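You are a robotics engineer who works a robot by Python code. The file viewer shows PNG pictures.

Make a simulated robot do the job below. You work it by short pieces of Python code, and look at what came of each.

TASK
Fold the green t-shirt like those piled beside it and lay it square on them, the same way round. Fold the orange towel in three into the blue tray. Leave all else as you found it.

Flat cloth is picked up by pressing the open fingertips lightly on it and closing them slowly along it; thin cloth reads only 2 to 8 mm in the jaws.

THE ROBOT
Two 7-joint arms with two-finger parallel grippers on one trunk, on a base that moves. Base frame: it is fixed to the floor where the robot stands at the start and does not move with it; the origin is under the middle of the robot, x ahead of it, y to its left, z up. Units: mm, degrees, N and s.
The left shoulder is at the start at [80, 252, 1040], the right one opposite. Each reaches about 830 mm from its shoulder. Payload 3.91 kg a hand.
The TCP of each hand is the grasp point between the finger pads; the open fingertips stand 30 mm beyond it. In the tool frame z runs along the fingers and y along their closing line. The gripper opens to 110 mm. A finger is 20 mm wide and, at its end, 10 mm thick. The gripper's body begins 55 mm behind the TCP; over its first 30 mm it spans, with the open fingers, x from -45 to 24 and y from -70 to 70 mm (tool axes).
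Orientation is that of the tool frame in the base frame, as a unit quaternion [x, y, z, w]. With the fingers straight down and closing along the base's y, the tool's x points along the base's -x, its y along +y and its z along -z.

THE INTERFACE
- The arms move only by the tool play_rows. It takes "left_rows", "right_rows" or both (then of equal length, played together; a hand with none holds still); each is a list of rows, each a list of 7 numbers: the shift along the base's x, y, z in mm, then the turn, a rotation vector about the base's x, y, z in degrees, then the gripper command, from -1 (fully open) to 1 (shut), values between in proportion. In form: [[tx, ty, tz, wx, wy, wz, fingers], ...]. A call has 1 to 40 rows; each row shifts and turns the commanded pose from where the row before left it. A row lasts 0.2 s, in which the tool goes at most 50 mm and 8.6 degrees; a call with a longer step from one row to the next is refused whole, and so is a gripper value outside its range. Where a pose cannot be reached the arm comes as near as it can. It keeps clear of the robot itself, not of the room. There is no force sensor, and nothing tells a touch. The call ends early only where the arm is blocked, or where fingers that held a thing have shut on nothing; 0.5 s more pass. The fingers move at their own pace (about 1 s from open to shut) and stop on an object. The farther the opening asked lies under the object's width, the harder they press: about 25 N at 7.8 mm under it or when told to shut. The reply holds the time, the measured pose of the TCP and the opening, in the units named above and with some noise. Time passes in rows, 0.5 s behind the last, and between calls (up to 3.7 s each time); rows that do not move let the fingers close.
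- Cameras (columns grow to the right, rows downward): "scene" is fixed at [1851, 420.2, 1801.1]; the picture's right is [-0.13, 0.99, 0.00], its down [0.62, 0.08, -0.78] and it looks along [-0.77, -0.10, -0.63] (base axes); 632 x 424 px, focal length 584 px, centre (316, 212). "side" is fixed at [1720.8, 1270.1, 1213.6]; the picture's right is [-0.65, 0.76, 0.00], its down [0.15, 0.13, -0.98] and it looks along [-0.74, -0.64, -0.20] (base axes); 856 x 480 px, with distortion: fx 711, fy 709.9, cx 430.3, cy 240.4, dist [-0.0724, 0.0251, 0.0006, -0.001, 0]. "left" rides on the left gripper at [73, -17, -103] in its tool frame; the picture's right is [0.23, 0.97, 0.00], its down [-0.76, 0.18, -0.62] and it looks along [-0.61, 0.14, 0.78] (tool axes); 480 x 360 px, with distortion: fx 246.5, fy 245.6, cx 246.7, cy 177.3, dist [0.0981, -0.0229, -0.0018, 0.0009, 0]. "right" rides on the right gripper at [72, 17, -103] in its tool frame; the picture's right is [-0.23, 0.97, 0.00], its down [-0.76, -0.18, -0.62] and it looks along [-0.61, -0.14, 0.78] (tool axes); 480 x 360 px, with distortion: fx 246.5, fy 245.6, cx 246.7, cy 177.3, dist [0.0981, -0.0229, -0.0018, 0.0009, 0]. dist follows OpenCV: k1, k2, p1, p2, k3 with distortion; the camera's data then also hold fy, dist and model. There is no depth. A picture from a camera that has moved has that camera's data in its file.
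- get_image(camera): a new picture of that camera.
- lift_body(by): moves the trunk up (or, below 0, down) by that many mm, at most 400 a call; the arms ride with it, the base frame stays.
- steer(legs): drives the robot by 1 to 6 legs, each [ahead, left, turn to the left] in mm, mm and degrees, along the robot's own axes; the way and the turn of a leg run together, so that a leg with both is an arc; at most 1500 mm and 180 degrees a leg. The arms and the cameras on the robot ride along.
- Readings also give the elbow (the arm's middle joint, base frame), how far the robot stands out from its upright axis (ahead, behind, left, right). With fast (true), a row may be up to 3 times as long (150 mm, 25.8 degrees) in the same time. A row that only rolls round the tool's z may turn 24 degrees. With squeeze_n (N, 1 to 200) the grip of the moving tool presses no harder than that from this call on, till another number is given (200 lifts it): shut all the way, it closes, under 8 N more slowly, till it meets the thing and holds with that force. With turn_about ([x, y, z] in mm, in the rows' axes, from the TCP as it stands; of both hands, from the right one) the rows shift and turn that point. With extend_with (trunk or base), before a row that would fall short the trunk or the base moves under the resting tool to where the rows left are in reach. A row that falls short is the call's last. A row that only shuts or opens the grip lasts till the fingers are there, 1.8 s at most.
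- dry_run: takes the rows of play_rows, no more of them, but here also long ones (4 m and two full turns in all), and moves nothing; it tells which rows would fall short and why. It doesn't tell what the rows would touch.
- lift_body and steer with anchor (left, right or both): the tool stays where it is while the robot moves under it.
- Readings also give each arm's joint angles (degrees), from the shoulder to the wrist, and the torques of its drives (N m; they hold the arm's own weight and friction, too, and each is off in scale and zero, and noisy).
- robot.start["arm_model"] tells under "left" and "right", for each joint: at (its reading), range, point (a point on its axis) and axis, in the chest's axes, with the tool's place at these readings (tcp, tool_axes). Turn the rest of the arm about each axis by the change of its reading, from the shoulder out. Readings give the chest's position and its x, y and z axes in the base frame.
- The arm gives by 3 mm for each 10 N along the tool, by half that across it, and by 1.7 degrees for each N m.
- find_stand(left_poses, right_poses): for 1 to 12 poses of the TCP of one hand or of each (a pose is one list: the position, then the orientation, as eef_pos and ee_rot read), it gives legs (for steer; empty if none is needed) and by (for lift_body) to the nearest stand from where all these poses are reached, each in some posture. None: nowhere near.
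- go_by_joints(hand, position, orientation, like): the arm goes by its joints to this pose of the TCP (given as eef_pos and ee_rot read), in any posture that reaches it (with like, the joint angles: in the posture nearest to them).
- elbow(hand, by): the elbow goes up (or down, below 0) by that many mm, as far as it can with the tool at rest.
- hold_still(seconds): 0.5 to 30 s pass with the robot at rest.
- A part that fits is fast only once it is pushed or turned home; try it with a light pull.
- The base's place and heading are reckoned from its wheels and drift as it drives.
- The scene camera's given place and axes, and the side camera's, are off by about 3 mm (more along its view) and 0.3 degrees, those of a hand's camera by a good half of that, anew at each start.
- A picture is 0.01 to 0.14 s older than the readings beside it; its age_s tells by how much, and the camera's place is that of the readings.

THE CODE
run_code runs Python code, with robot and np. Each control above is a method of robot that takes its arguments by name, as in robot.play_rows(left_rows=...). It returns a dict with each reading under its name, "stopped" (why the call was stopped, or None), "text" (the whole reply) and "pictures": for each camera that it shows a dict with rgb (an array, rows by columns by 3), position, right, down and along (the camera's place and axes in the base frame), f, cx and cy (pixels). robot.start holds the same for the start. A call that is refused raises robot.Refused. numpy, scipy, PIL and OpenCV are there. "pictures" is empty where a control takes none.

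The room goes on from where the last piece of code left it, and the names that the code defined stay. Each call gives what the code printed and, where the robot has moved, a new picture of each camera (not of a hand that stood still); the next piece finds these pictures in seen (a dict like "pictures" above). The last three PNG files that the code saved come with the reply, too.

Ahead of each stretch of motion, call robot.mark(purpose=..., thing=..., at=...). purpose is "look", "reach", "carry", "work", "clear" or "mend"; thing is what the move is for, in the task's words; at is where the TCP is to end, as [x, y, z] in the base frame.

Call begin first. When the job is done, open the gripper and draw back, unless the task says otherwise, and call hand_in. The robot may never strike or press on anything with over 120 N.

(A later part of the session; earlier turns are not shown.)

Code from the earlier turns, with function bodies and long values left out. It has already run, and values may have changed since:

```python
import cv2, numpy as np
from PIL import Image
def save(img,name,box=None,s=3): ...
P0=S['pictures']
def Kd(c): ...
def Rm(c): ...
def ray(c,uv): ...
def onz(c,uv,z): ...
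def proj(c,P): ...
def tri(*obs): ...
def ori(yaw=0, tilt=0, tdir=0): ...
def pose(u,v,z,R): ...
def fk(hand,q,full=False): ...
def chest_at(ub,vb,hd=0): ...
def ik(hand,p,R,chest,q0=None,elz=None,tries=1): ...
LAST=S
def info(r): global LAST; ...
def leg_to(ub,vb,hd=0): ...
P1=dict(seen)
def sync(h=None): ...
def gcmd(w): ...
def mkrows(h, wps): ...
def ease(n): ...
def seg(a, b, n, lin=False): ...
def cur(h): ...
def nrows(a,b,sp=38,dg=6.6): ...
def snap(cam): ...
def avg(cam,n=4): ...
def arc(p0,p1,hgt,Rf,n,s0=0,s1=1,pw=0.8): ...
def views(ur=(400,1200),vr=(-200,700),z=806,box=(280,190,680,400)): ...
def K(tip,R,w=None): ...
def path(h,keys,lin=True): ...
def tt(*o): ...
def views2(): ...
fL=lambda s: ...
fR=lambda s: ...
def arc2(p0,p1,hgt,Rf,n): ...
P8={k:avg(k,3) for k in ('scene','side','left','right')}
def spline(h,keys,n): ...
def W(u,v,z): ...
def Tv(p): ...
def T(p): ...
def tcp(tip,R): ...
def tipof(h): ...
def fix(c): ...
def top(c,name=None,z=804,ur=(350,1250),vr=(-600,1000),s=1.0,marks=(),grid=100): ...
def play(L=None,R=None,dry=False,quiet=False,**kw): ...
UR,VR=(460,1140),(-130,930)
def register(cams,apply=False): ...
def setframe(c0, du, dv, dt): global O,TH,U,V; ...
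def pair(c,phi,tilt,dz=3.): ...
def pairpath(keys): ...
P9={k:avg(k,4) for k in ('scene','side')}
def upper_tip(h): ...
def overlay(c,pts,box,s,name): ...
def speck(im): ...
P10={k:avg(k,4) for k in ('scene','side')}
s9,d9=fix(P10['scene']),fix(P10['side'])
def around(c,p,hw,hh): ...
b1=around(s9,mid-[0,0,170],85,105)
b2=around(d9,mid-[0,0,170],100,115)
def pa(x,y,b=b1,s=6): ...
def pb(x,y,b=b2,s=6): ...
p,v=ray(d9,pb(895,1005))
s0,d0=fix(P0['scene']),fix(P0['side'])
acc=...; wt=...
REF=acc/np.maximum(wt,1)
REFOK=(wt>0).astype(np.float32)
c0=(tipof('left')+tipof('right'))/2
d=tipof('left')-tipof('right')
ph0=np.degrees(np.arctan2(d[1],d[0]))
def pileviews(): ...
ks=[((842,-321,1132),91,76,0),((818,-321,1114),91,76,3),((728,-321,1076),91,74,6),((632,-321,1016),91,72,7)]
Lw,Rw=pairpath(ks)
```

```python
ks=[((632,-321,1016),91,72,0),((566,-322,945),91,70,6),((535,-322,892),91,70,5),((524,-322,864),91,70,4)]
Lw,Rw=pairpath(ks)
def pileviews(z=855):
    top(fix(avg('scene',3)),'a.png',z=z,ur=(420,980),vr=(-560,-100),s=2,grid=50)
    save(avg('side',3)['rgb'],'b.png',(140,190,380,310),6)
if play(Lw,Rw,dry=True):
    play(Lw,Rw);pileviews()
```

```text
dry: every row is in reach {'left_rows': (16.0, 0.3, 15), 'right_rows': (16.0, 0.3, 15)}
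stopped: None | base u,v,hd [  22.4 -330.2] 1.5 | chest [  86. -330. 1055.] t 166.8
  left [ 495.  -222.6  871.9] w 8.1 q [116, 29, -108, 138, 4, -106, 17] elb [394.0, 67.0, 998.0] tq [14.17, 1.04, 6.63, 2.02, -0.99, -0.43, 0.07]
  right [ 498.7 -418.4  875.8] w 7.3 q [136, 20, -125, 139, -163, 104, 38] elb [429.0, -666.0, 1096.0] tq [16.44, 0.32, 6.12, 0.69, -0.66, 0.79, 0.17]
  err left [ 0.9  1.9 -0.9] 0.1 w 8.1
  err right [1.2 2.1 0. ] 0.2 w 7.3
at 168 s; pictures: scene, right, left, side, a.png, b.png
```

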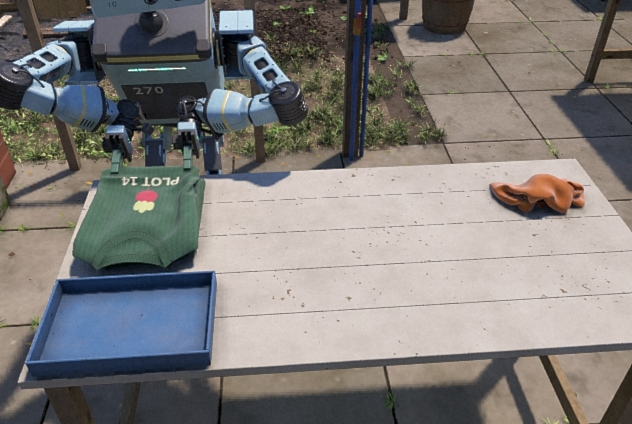

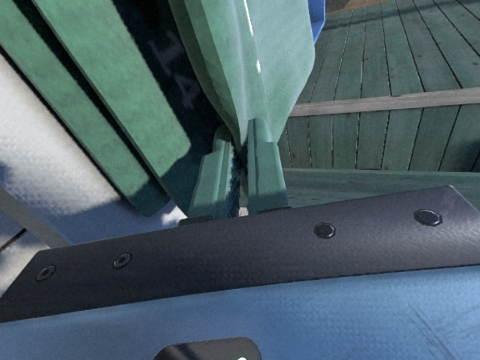

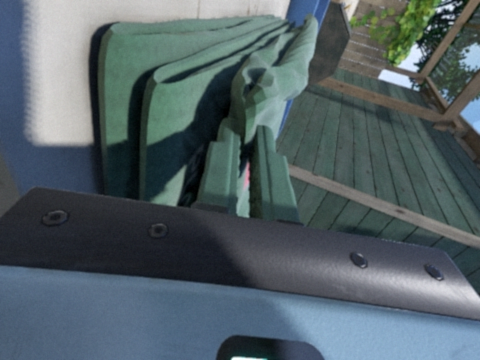

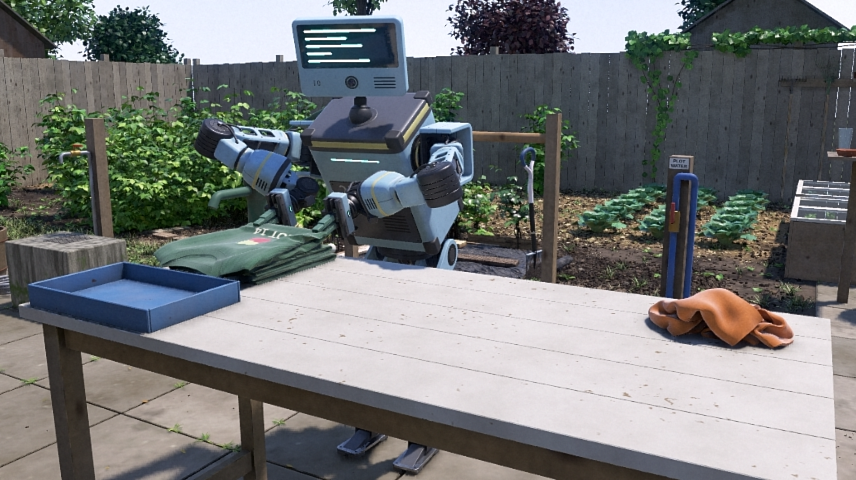

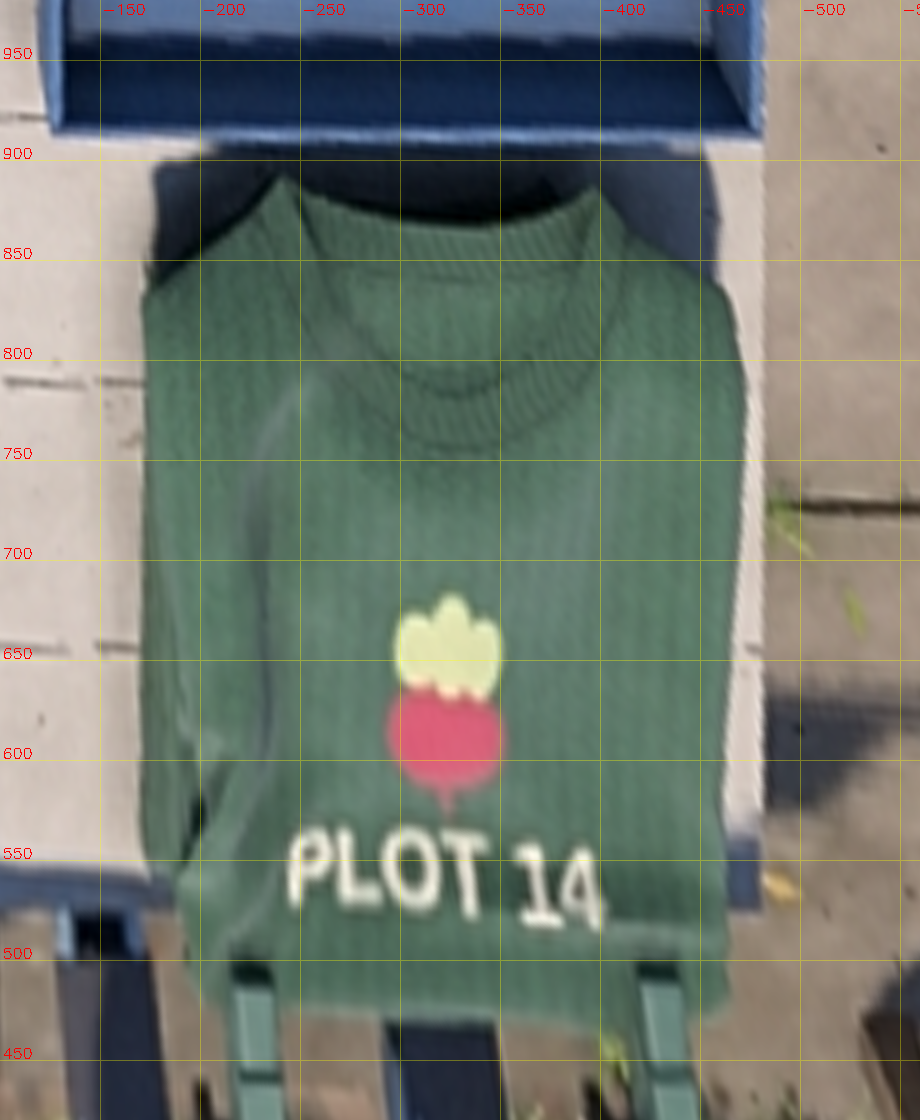

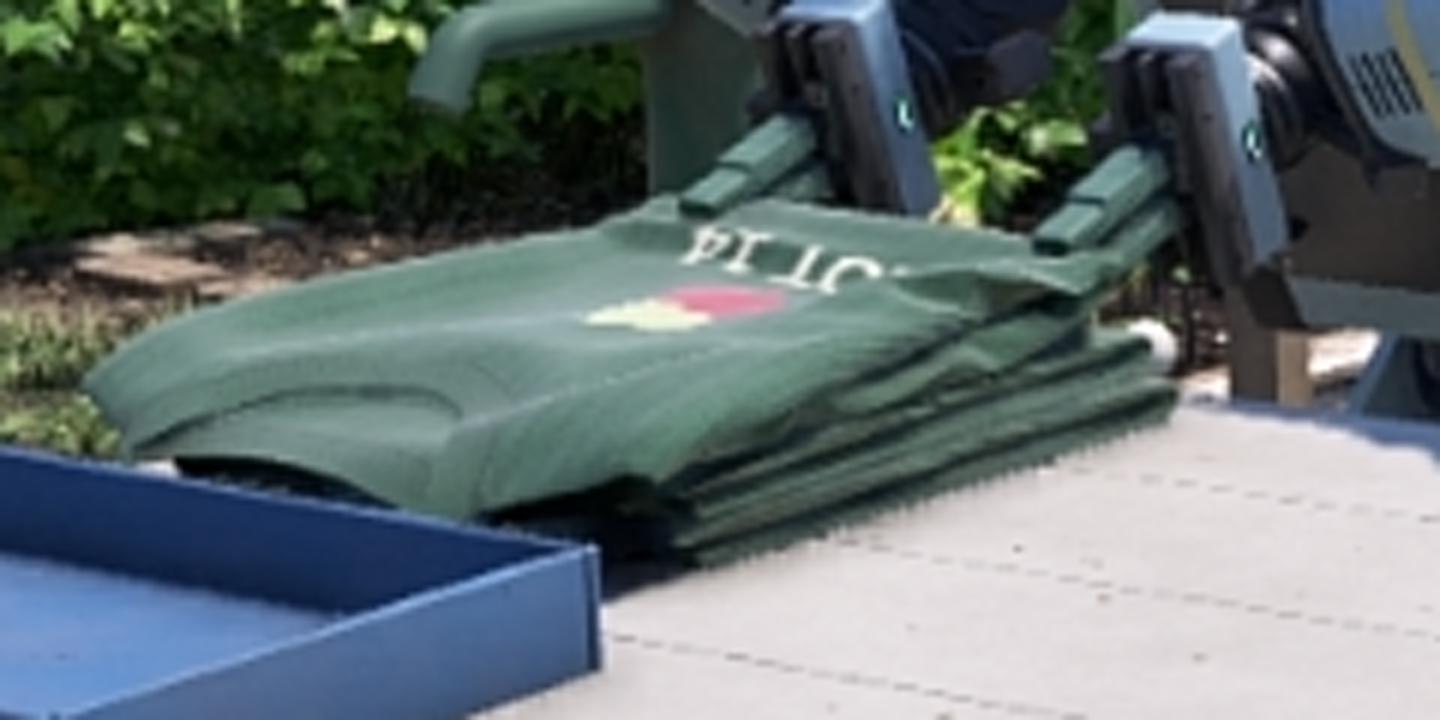

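```python
Lw,Rw=pairpath([((524,-322,864),91,70,0),((516,-321,853),91,70,3)])
l,r=pair((519,-321,860.5),91,70)
Lw+=seg(Lw[-1][:2]+(8,),(l[0],l[1],24),2,True)+[(l[0],l[1],24)];Rw+=seg(Rw[-1][:2]+(8,),(r[0],r[1],24),2,True)+[(r[0],r[1],24)]
if play(Lw,Rw,dry=True):
    play(Lw,Rw)
    robot.mark(purpose='clear',thing='green t-shirt',at=W(430,-321,870).tolist())
    r=robot.steer(legs=[[-65,0,0]]);info(r);sync()
    pileviews()
```

```text
dry: every row is in reach {'left_rows': (4.5, 0.0, 6), 'right_rows': (4.5, 0.0, 6)}
stopped: None | base u,v,hd [  22.4 -330.2] 1.5 | chest [  87. -330. 1055.] t 172.2
  left [ 489.6 -221.9  868.9] w 24.1 q [116, 29, -109, 139, 3, -107, 17] elb [394.0, 67.0, 995.0] tq [13.82, 0.89, 5.96, 1.97, -1.14, -0.15, 0.11]
  right [ 493.2 -417.9  872.2] w 24.4 q [137, 18, -127, 139, -163, 105, 41] elb [431.0, -655.0, 1101.0] tq [15.94, 0.3, 5.85, 0.56, -0.89, 0.67, 0.13]
  err left [ 0.5  1.6 -0.4] 0.2 w 24.1
  err right [ 0.6  1.6 -0.1] 0.2 w 24.4
stopped: None | base u,v,hd [ -35.  -335.2] 1.5 | chest [  21. -332. 1055.] t 173.6
  left [ 423.8 -222.7  869.8] w 24.1 q [116, 29, -109, 139, 3, -107, 17] elb [328.0, 66.0, 995.0] tq [13.59, 0.94, 6.36, 1.88, -1.08, -0.24, 0.1]
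  right [ 427.2 -418.9  872.3] w 24.1 q [136, 18, -127, 139, -163, 105, 41] elb [367.0, -656.0, 1101.0] tq [15.77, -0.04, 5.67, 0.6, -0.92, 0.78, 0.24]
at 174 s; pictures: scene, right, left, side, a.png, b.png
```

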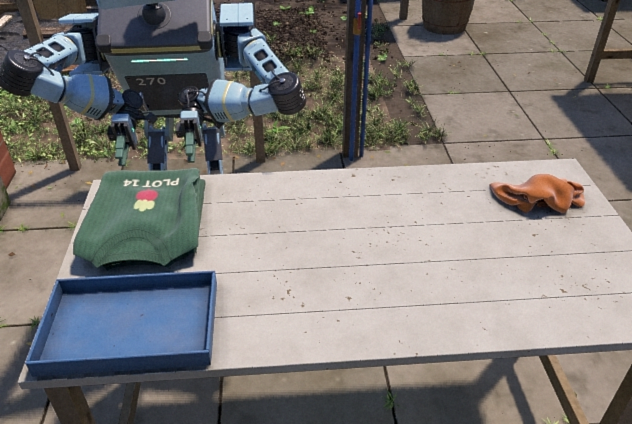

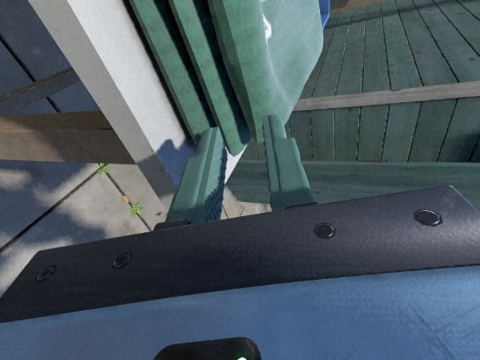

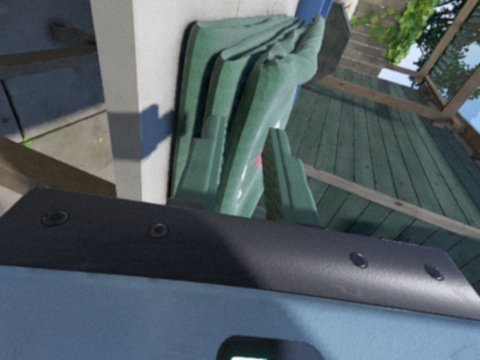

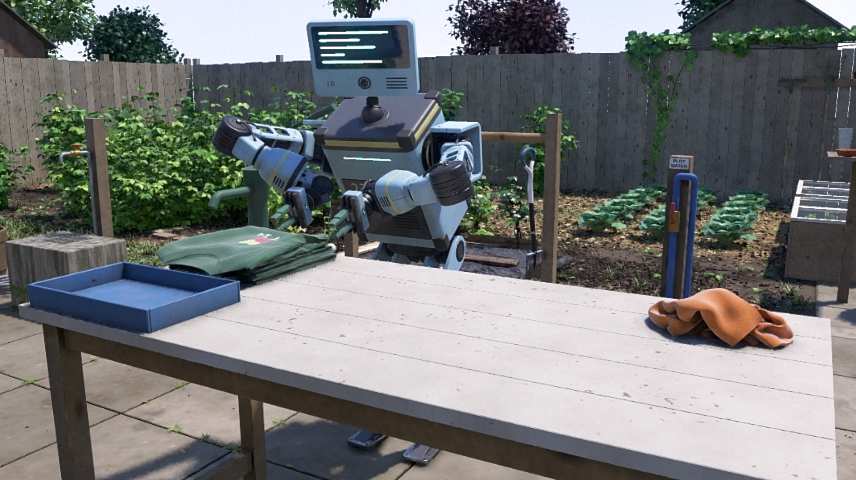

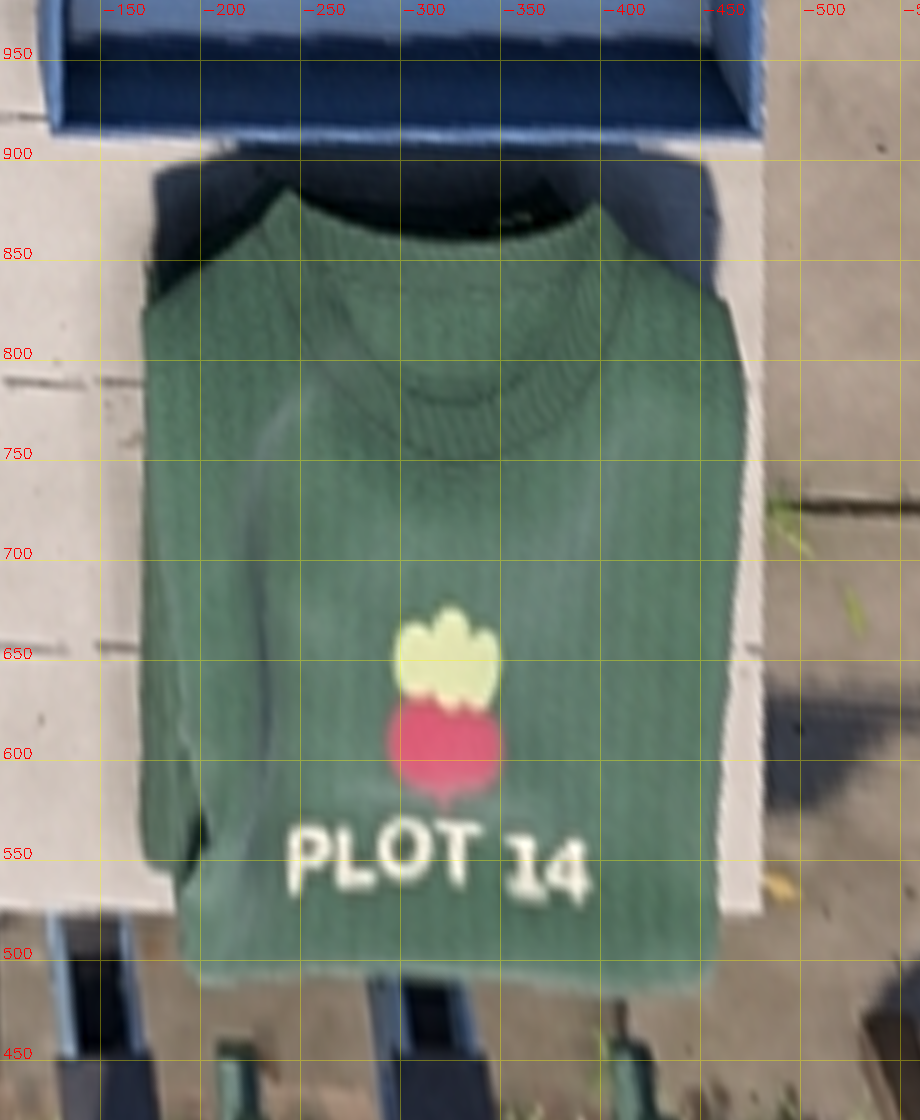

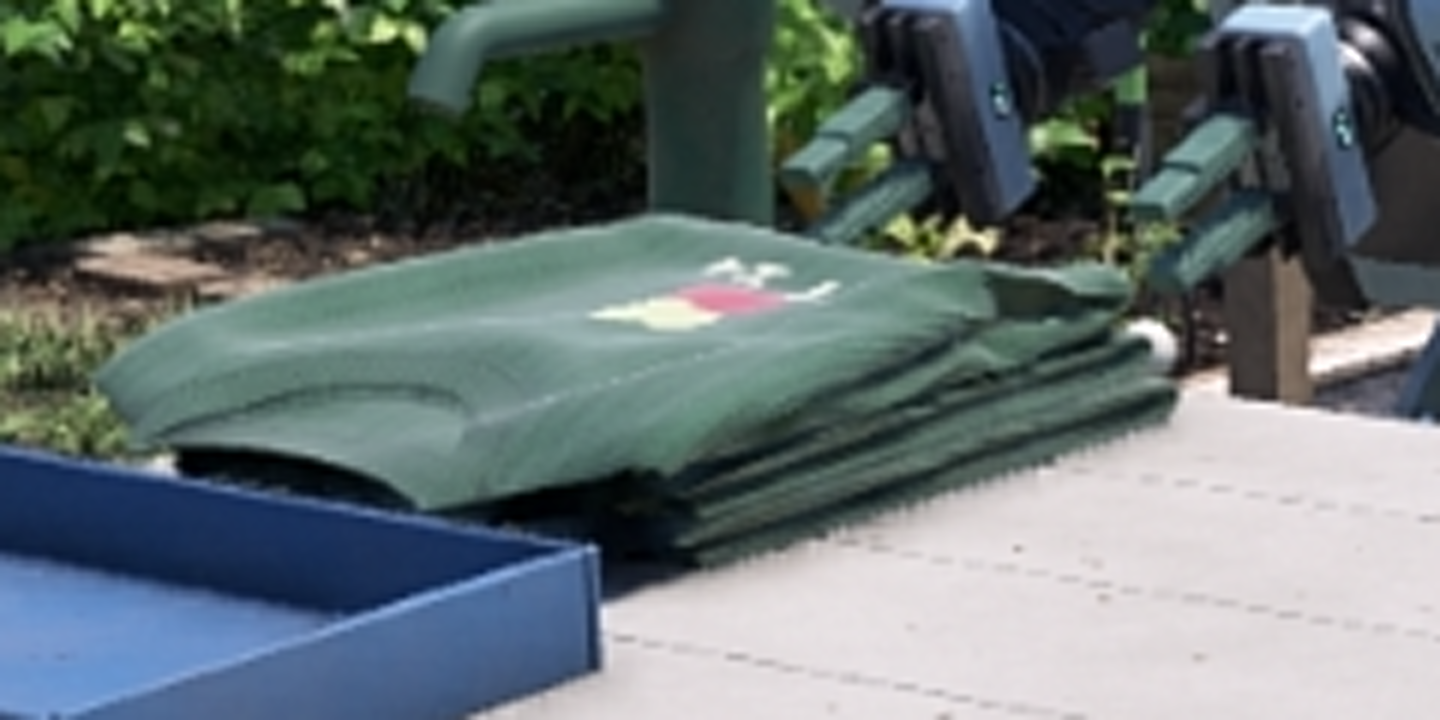

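```python
P11={k:avg(k,5) for k in ('scene','side')}
s,d=fix(P11['scene']),fix(P11['side'])
def fromtop(x,y,z=855,sc_=2,ur=980,vr=-100): return proj(s,W(ur-y/sc_,vr-x/sc_,z))[0]
pb2=lambda x,y:(140+x/6-.5,190+y/6-.5)
for nm,a,b in (('collarL',(288,187),(422,511)),('collarR',(596,203),(137,447)),('shL',(143,315),(662,478)),('shR',(726,305),(93,380)),('radish',(445,740),(728,298)),('nearL',(195,982),(1128,278)),('nearR',(712,985),(650,213)),('neck',(452,402),(330,385))):
    print(nm,tt((s,tuple(fromtop(*a))),(d,pb2(*b))))
l1=P1['left']
save(s['rgb'],'a.png',(480,165,595,225),12)
save(d['rgb'],'b.png',(640,280,805,355),9)
save(P8['left']['rgb'],'c.png',(0,10,220,200),6)
```

```text
collarL (array([ 864.7, -249.6,  835.2]), [[0.1, -0.2], [-0.2, 0.2]])
collarR (array([ 860.9, -404.6,  840.1]), [[0.2, -0.5], [-0.4, 0.4]])
shL (array([ 817.7, -173.6,  848.3]), [[-0.4, 0.8], [0.8, -0.6]])
shR (array([ 828.6, -463.1,  855.1]), [[-0.2, 0.3], [0.3, -0.2]])
radish (array([ 622.3, -318.8,  864.7]), [[0.1, -0.2], [-0.1, 0.2]])
nearL (array([ 508.5, -195.2,  866.7]), [[-0.3, 0.5], [0.5, -0.4]])
nearR (array([ 527.6, -444.8,  878. ]), [[-0.7, 1.3], [1.1, -1.0]])
neck (array([ 823.7, -320.7,  876.6]), [[-2.5, 5.4], [4.8, -4.2]])
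at 174 s; pictures: a.png, b.png, c.png
```

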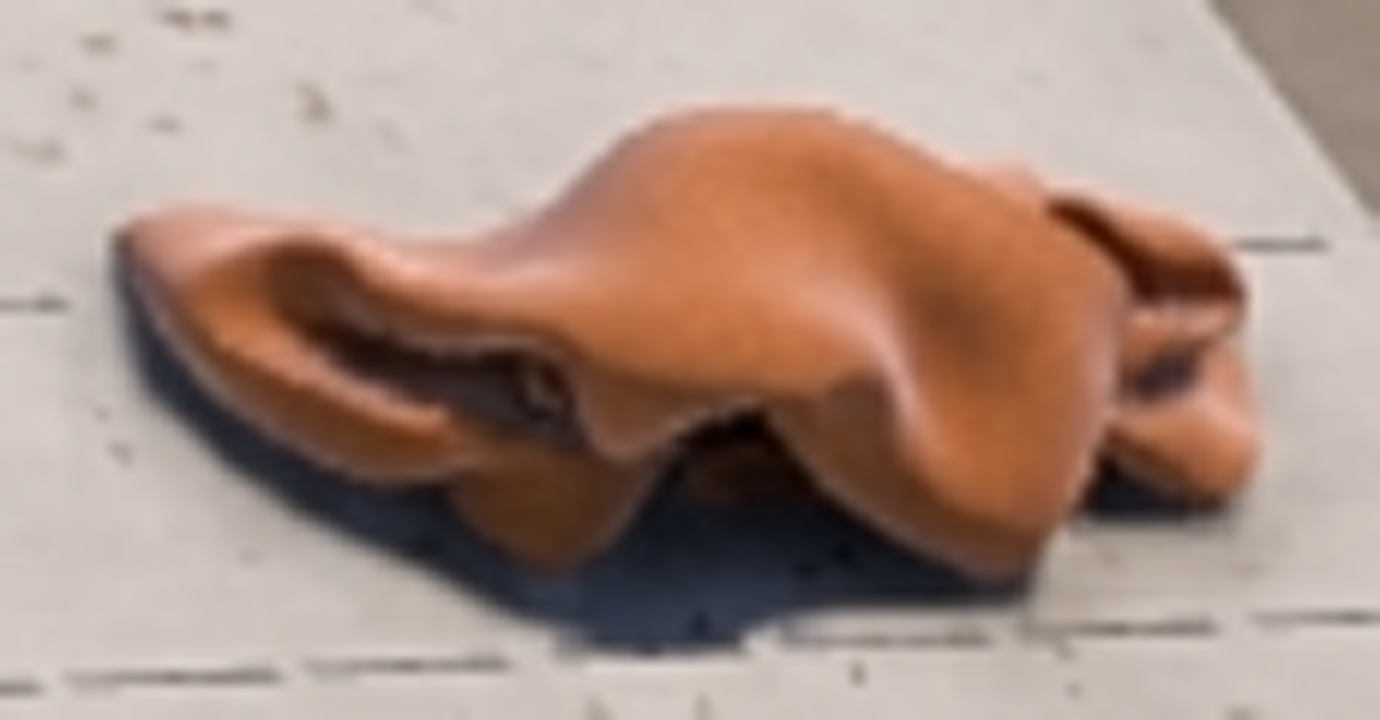

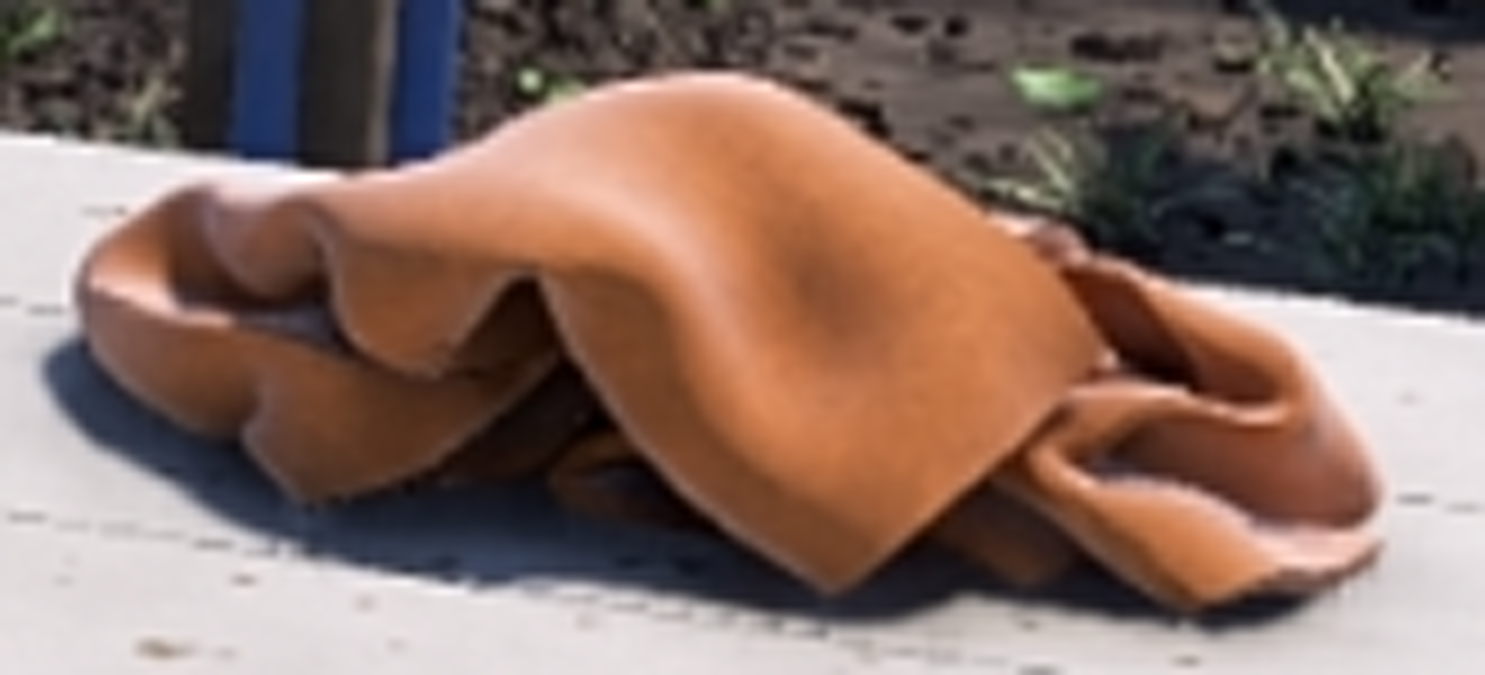

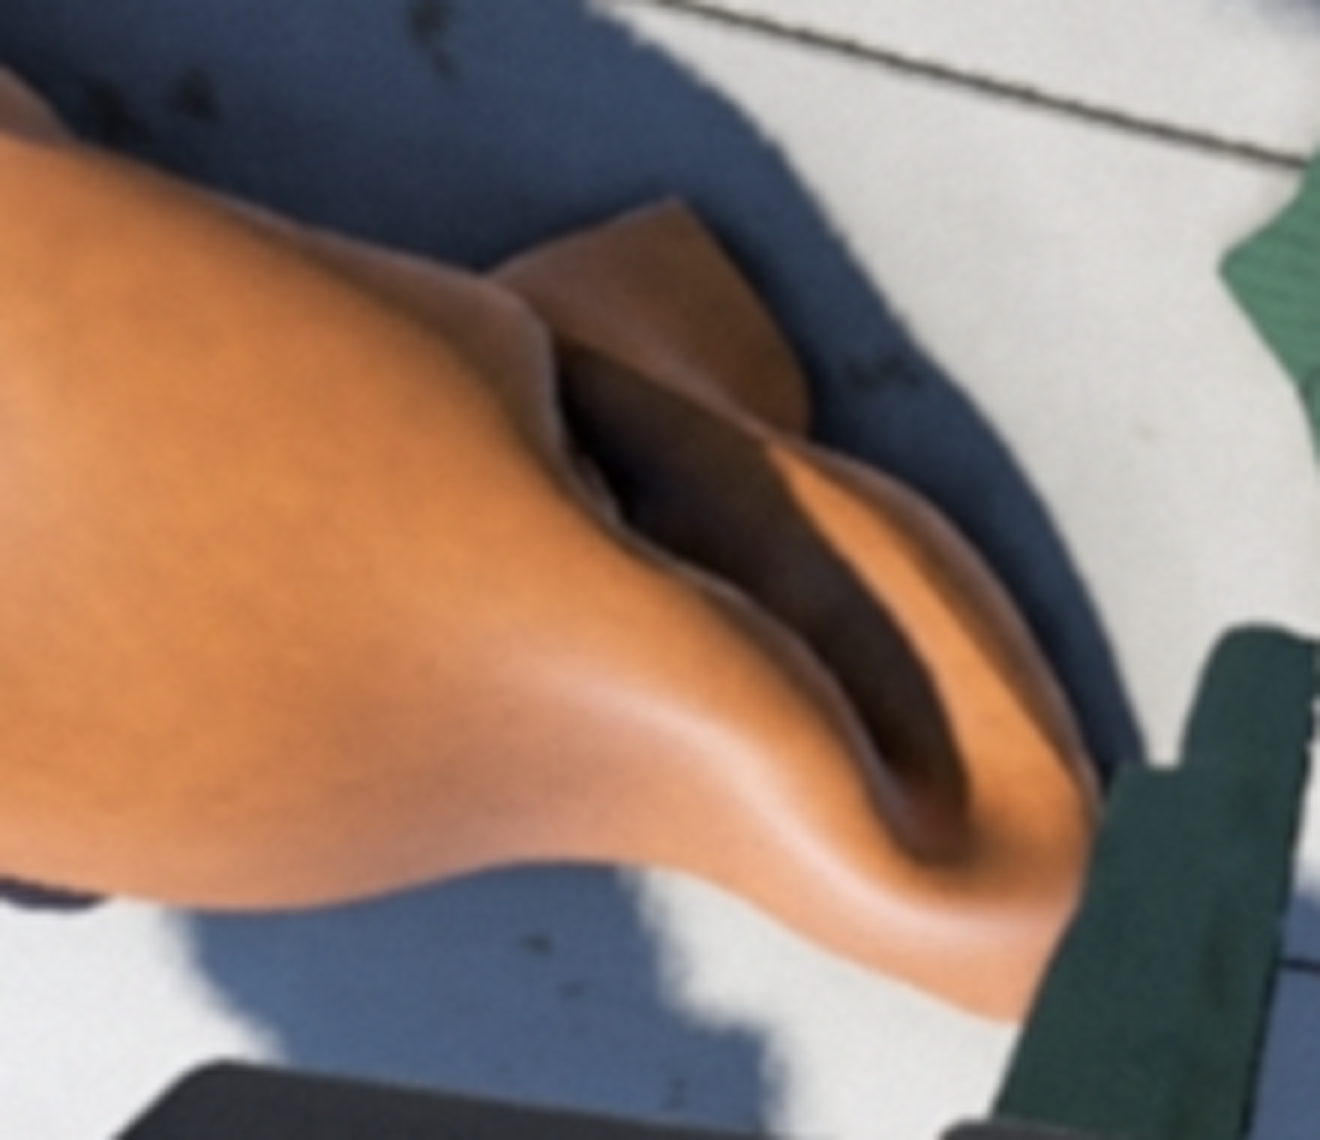

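```python
ta=lambda x,y:(480+x/12-.5,165+y/12-.5);tb=lambda x,y:(640+x/9-.5,280+y/9-.5)
print('A',tt((s,ta(1010,582)),(d,tb(832,595))))
print('B',tt((s,ta(555,575)),(d,tb(310,503))))
print('edgeA1',tt((s,ta(760,405)),(d,tb(538,275))))
print('edgeA2',tt((s,ta(1120,300)),(d,tb(1105,365))))
print('hump',tt((s,ta(760,108)),(d,tb(700,72))))
print('D',tt((s,ta(1215,505)),(d,tb(1190,608))))
Lw=path('left',[(K((450,-200,930),ori(-90,55),30),4),(K((450,-160,985),ori(-90,10),44),7)]);Rw=path('right',[(K((450,-440,930),ori(-90,55),30),4),(K((450,-500,985),ori(-90,10),44),7)])
if play(Lw,Rw,dry=True):
    robot.mark(purpose='reach',thing='orange towel',at=W(715,800,980).tolist())
    play(Lw,Rw,quiet=True)
    r=robot.steer(legs=[leg_to(235,615,0)]);info(r);sync()
    register([avg('left',2),avg('right',2)])
```

```text
A (array([721.9, 795.7, 809.1]), [[-0.3, 0.4], [0.6, -0.6]])
B (array([706.5, 697.5, 806.1]), [[-0.1, 0.1], [0.2, -0.2]])
edgeA1 (array([706.6, 734.6, 855.5]), [[0.6, -0.8], [-0.9, 1.1]])
edgeA2 (array([665.2, 836.3, 843.8]), [[-0.3, 0.4], [0.6, -0.6]])
hump (array([635.1, 754.7, 882.6]), [[0.1, -0.1], [-0.1, 0.1]])
D (array([696. , 856. , 807.6]), [[-0.1, 0.2], [0.3, -0.3]])
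dry: every row is in reach {'left_rows': (20.2, 6.4, 11), 'right_rows': (19.5, 6.4, 11)}
  err left [ 0.2 -0.7  0.2] 0.3 w 45.1
  err right [ 0.4 -0.2 -0.4] 0.4 w 44.0
stopped: None | base u,v,hd [234.5 617.4] 1.0 | chest [ 293.  617. 1055.] t 185.4
  left [ 719.5  784.7 1014.7] w 45.1 q [136, 38, -78, 109, 97, -102, -20] elb [572.0, 1058.0, 1114.0] tq [16.14, -0.02, 7.02, -1.78, -0.42, 0.19, 0.13]
  right [ 715.8  445.1 1014. ] w 44.0 q [152, 42, -97, 112, -75, 90, -20] elb [553.0, 167.0, 1168.0] tq [15.72, -3.21, 7.14, -2.28, -0.24, -0.01, 0.22]
reg [ 12.49 -21.69  -2.23] score 0.715 median over v 0.558 at [835. 524.] 58817
at 185 s; pictures: scene, right, left, side, c.png
```

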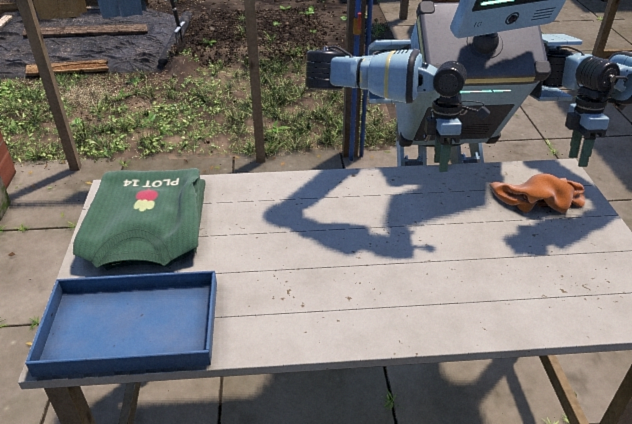

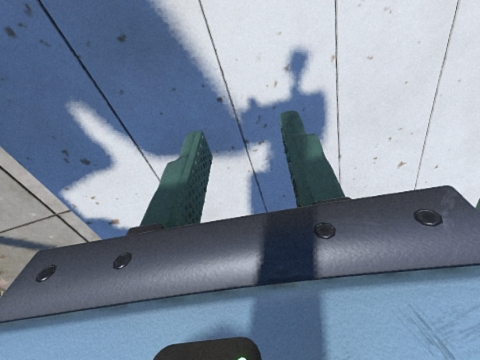

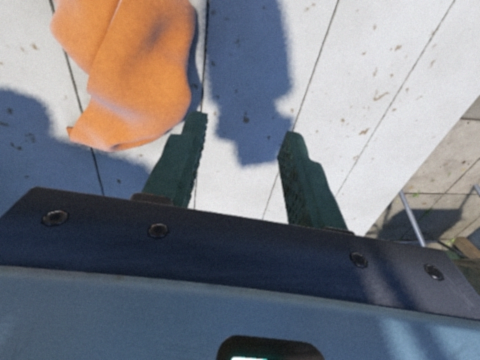

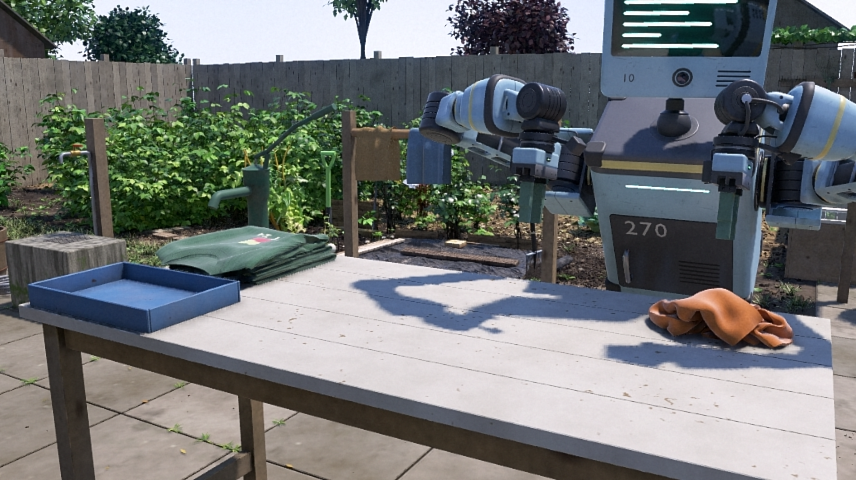

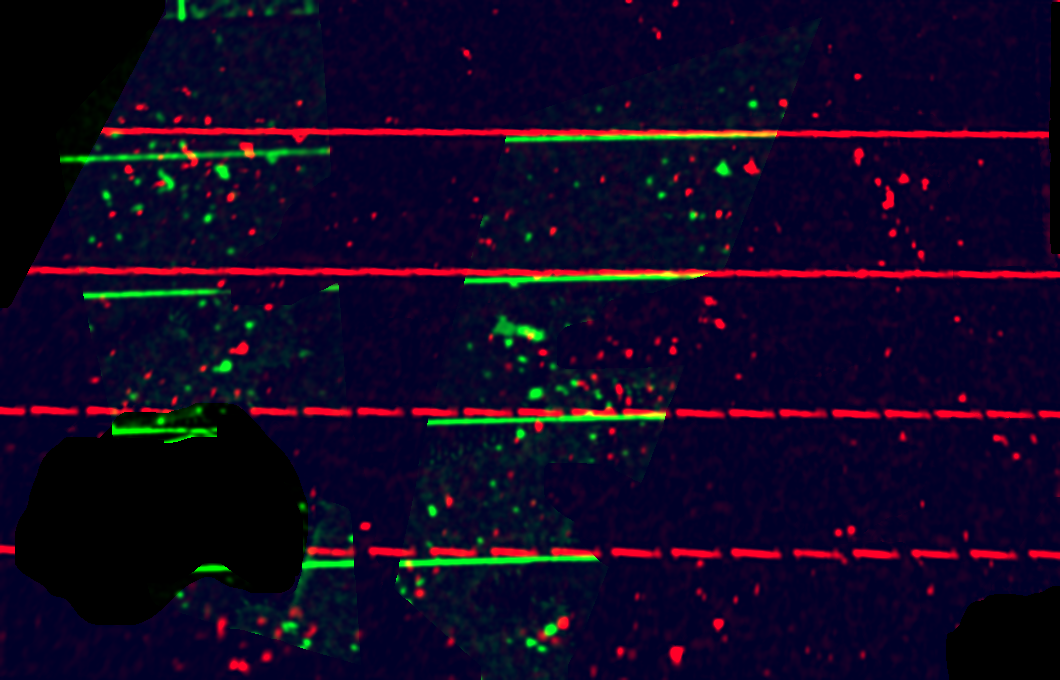

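```python
setframe((835,524),12.5,-21.7,-2.2);info(LAST)
RA=ori(-74)
Lw=path('left',[(K((712,793,885),RA,40),6)],False)
if play(L=Lw,dry=True):
    play(L=Lw)
    c=avg('left',3)
    overlay(c,[W(722,796,806),W(707,735,852),W(665,836,840),W(706,697,803)],(0,0,480,240),3,'a.png')
```

```text
stopped: None | base u,v,hd [251.  618.7] -1.2 | chest [ 310.  616. 1055.] t 185.4
  left [ 742.1  767.2 1014.7] w 45.1 q [136, 38, -78, 109, 97, -102, -20] elb [606.0, 1046.0, 1114.0] tq [16.14, -0.02, 7.02, -1.78, -0.42, 0.19, 0.13]
  right [ 725.3  428.  1014. ] w 44.0 q [152, 42, -97, 112, -75, 90, -20] elb [552.0, 157.0, 1168.0] tq [15.72, -3.21, 7.14, -2.28, -0.24, -0.01, 0.22]
dry: every row is in reach {'left_rows': (21.9, 4.3, 6)}
stopped: None | base u,v,hd [251.2 618.7] -1.2 | chest [ 309.  616. 1056.] t 186.9
  left [712.1 792.9 914.7] w 42.0 q [127, 44, -84, 116, 96, -97, -1] elb [594.0, 1075.0, 1065.0] tq [15.35, 0.91, 7.44, -0.91, -0.31, 0.06, 0.13]
  right [ 725.4  427.9 1013.9] w 44.0 q [152, 43, -97, 112, -75, 90, -20] elb [551.0, 156.0, 1168.0] tq [15.86, -3.16, 6.96, -2.36, -0.17, -0.08, 0.2]
  err left [ 0.1 -0.1 -0.3] 0.4 w 42.0
at 187 s; pictures: scene, left, side, a.png
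```

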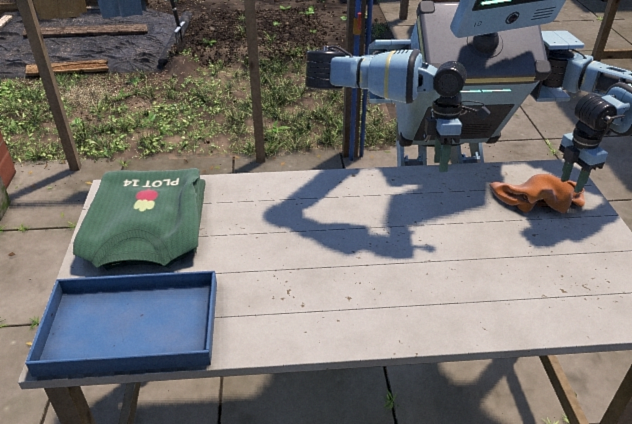

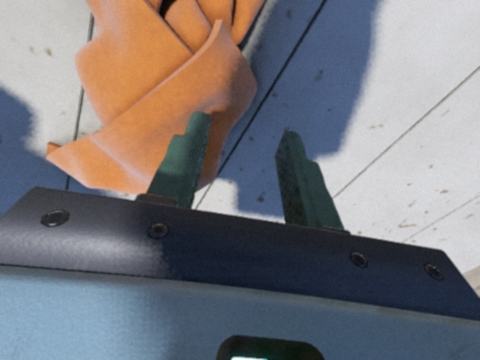

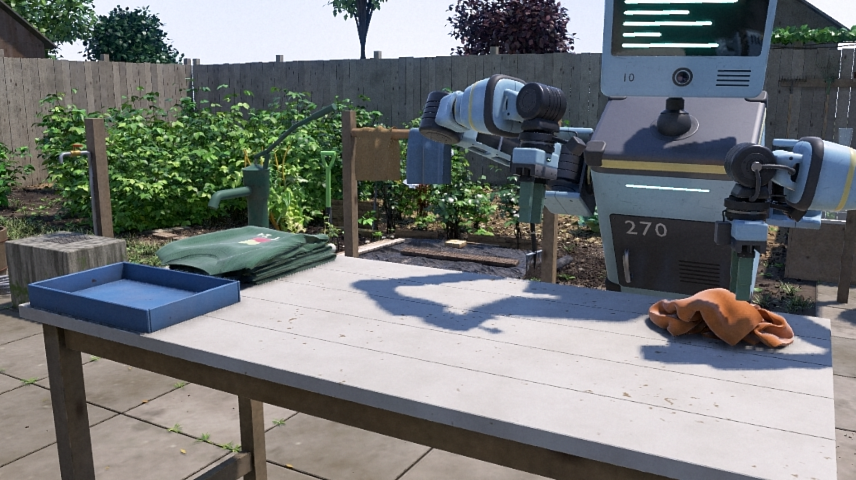

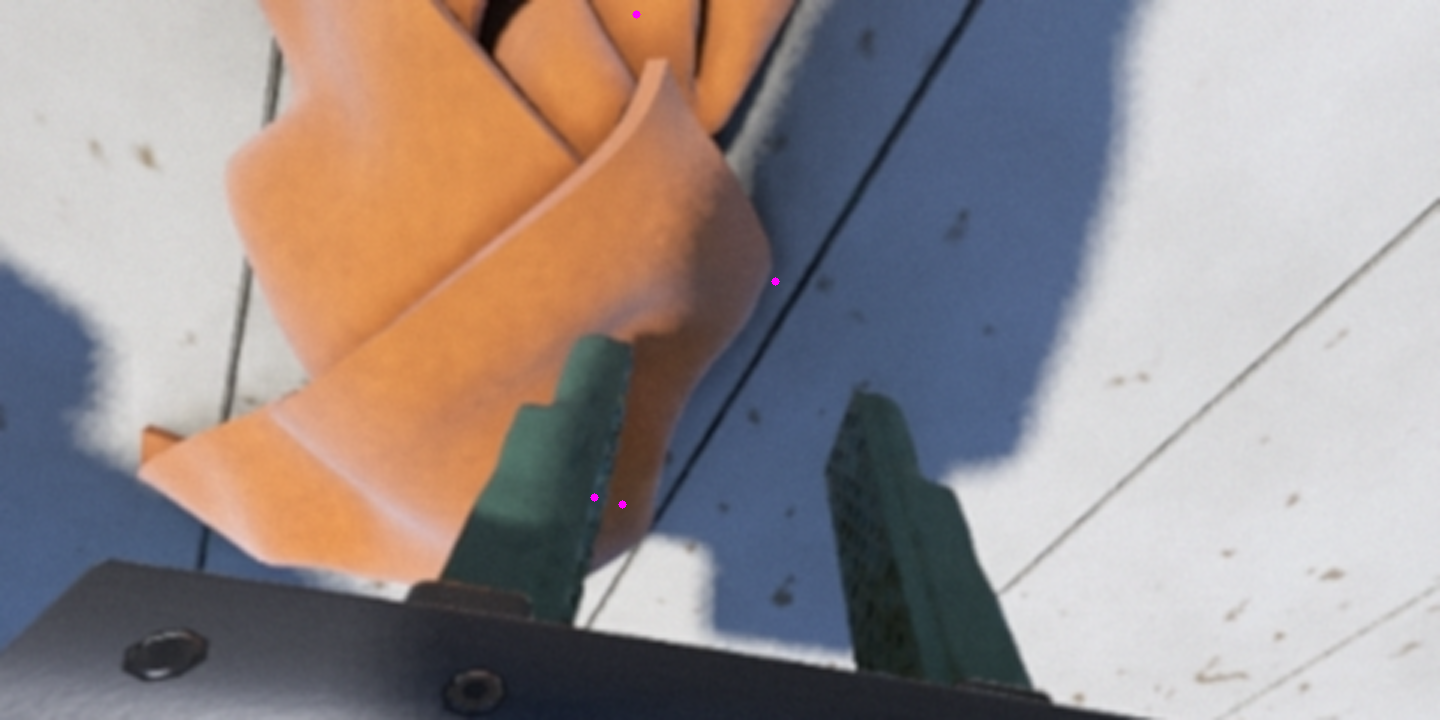

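```python
P12={k:avg(k,8) for k in ('scene','side','left')}
def enh(im):
    l=cv2.cvtColor(im,cv2.COLOR_RGB2LAB);l[...,0]=cv2.createCLAHE(3.0,(3,3)).apply(l[...,0]);return cv2.cvtColor(l,cv2.COLOR_LAB2RGB)
def crop(c,b,s): return enh(cv2.resize(c['rgb'][b[1]:b[3],b[0]:b[2]],None,fx=s,fy=s,interpolation=cv2.INTER_LANCZOS4))
Image.fromarray(crop(P12['left'],(160,0,290,130),9)).save('a.png')
Image.fromarray(crop(P11['side'],(695,290,800,355),14)).save('b.png')
Image.fromarray(crop(P1['left'],(240,140,340,225),12)).save('c.png')
```

```text
at 187 s; pictures: a.png, b.png, c.png
```

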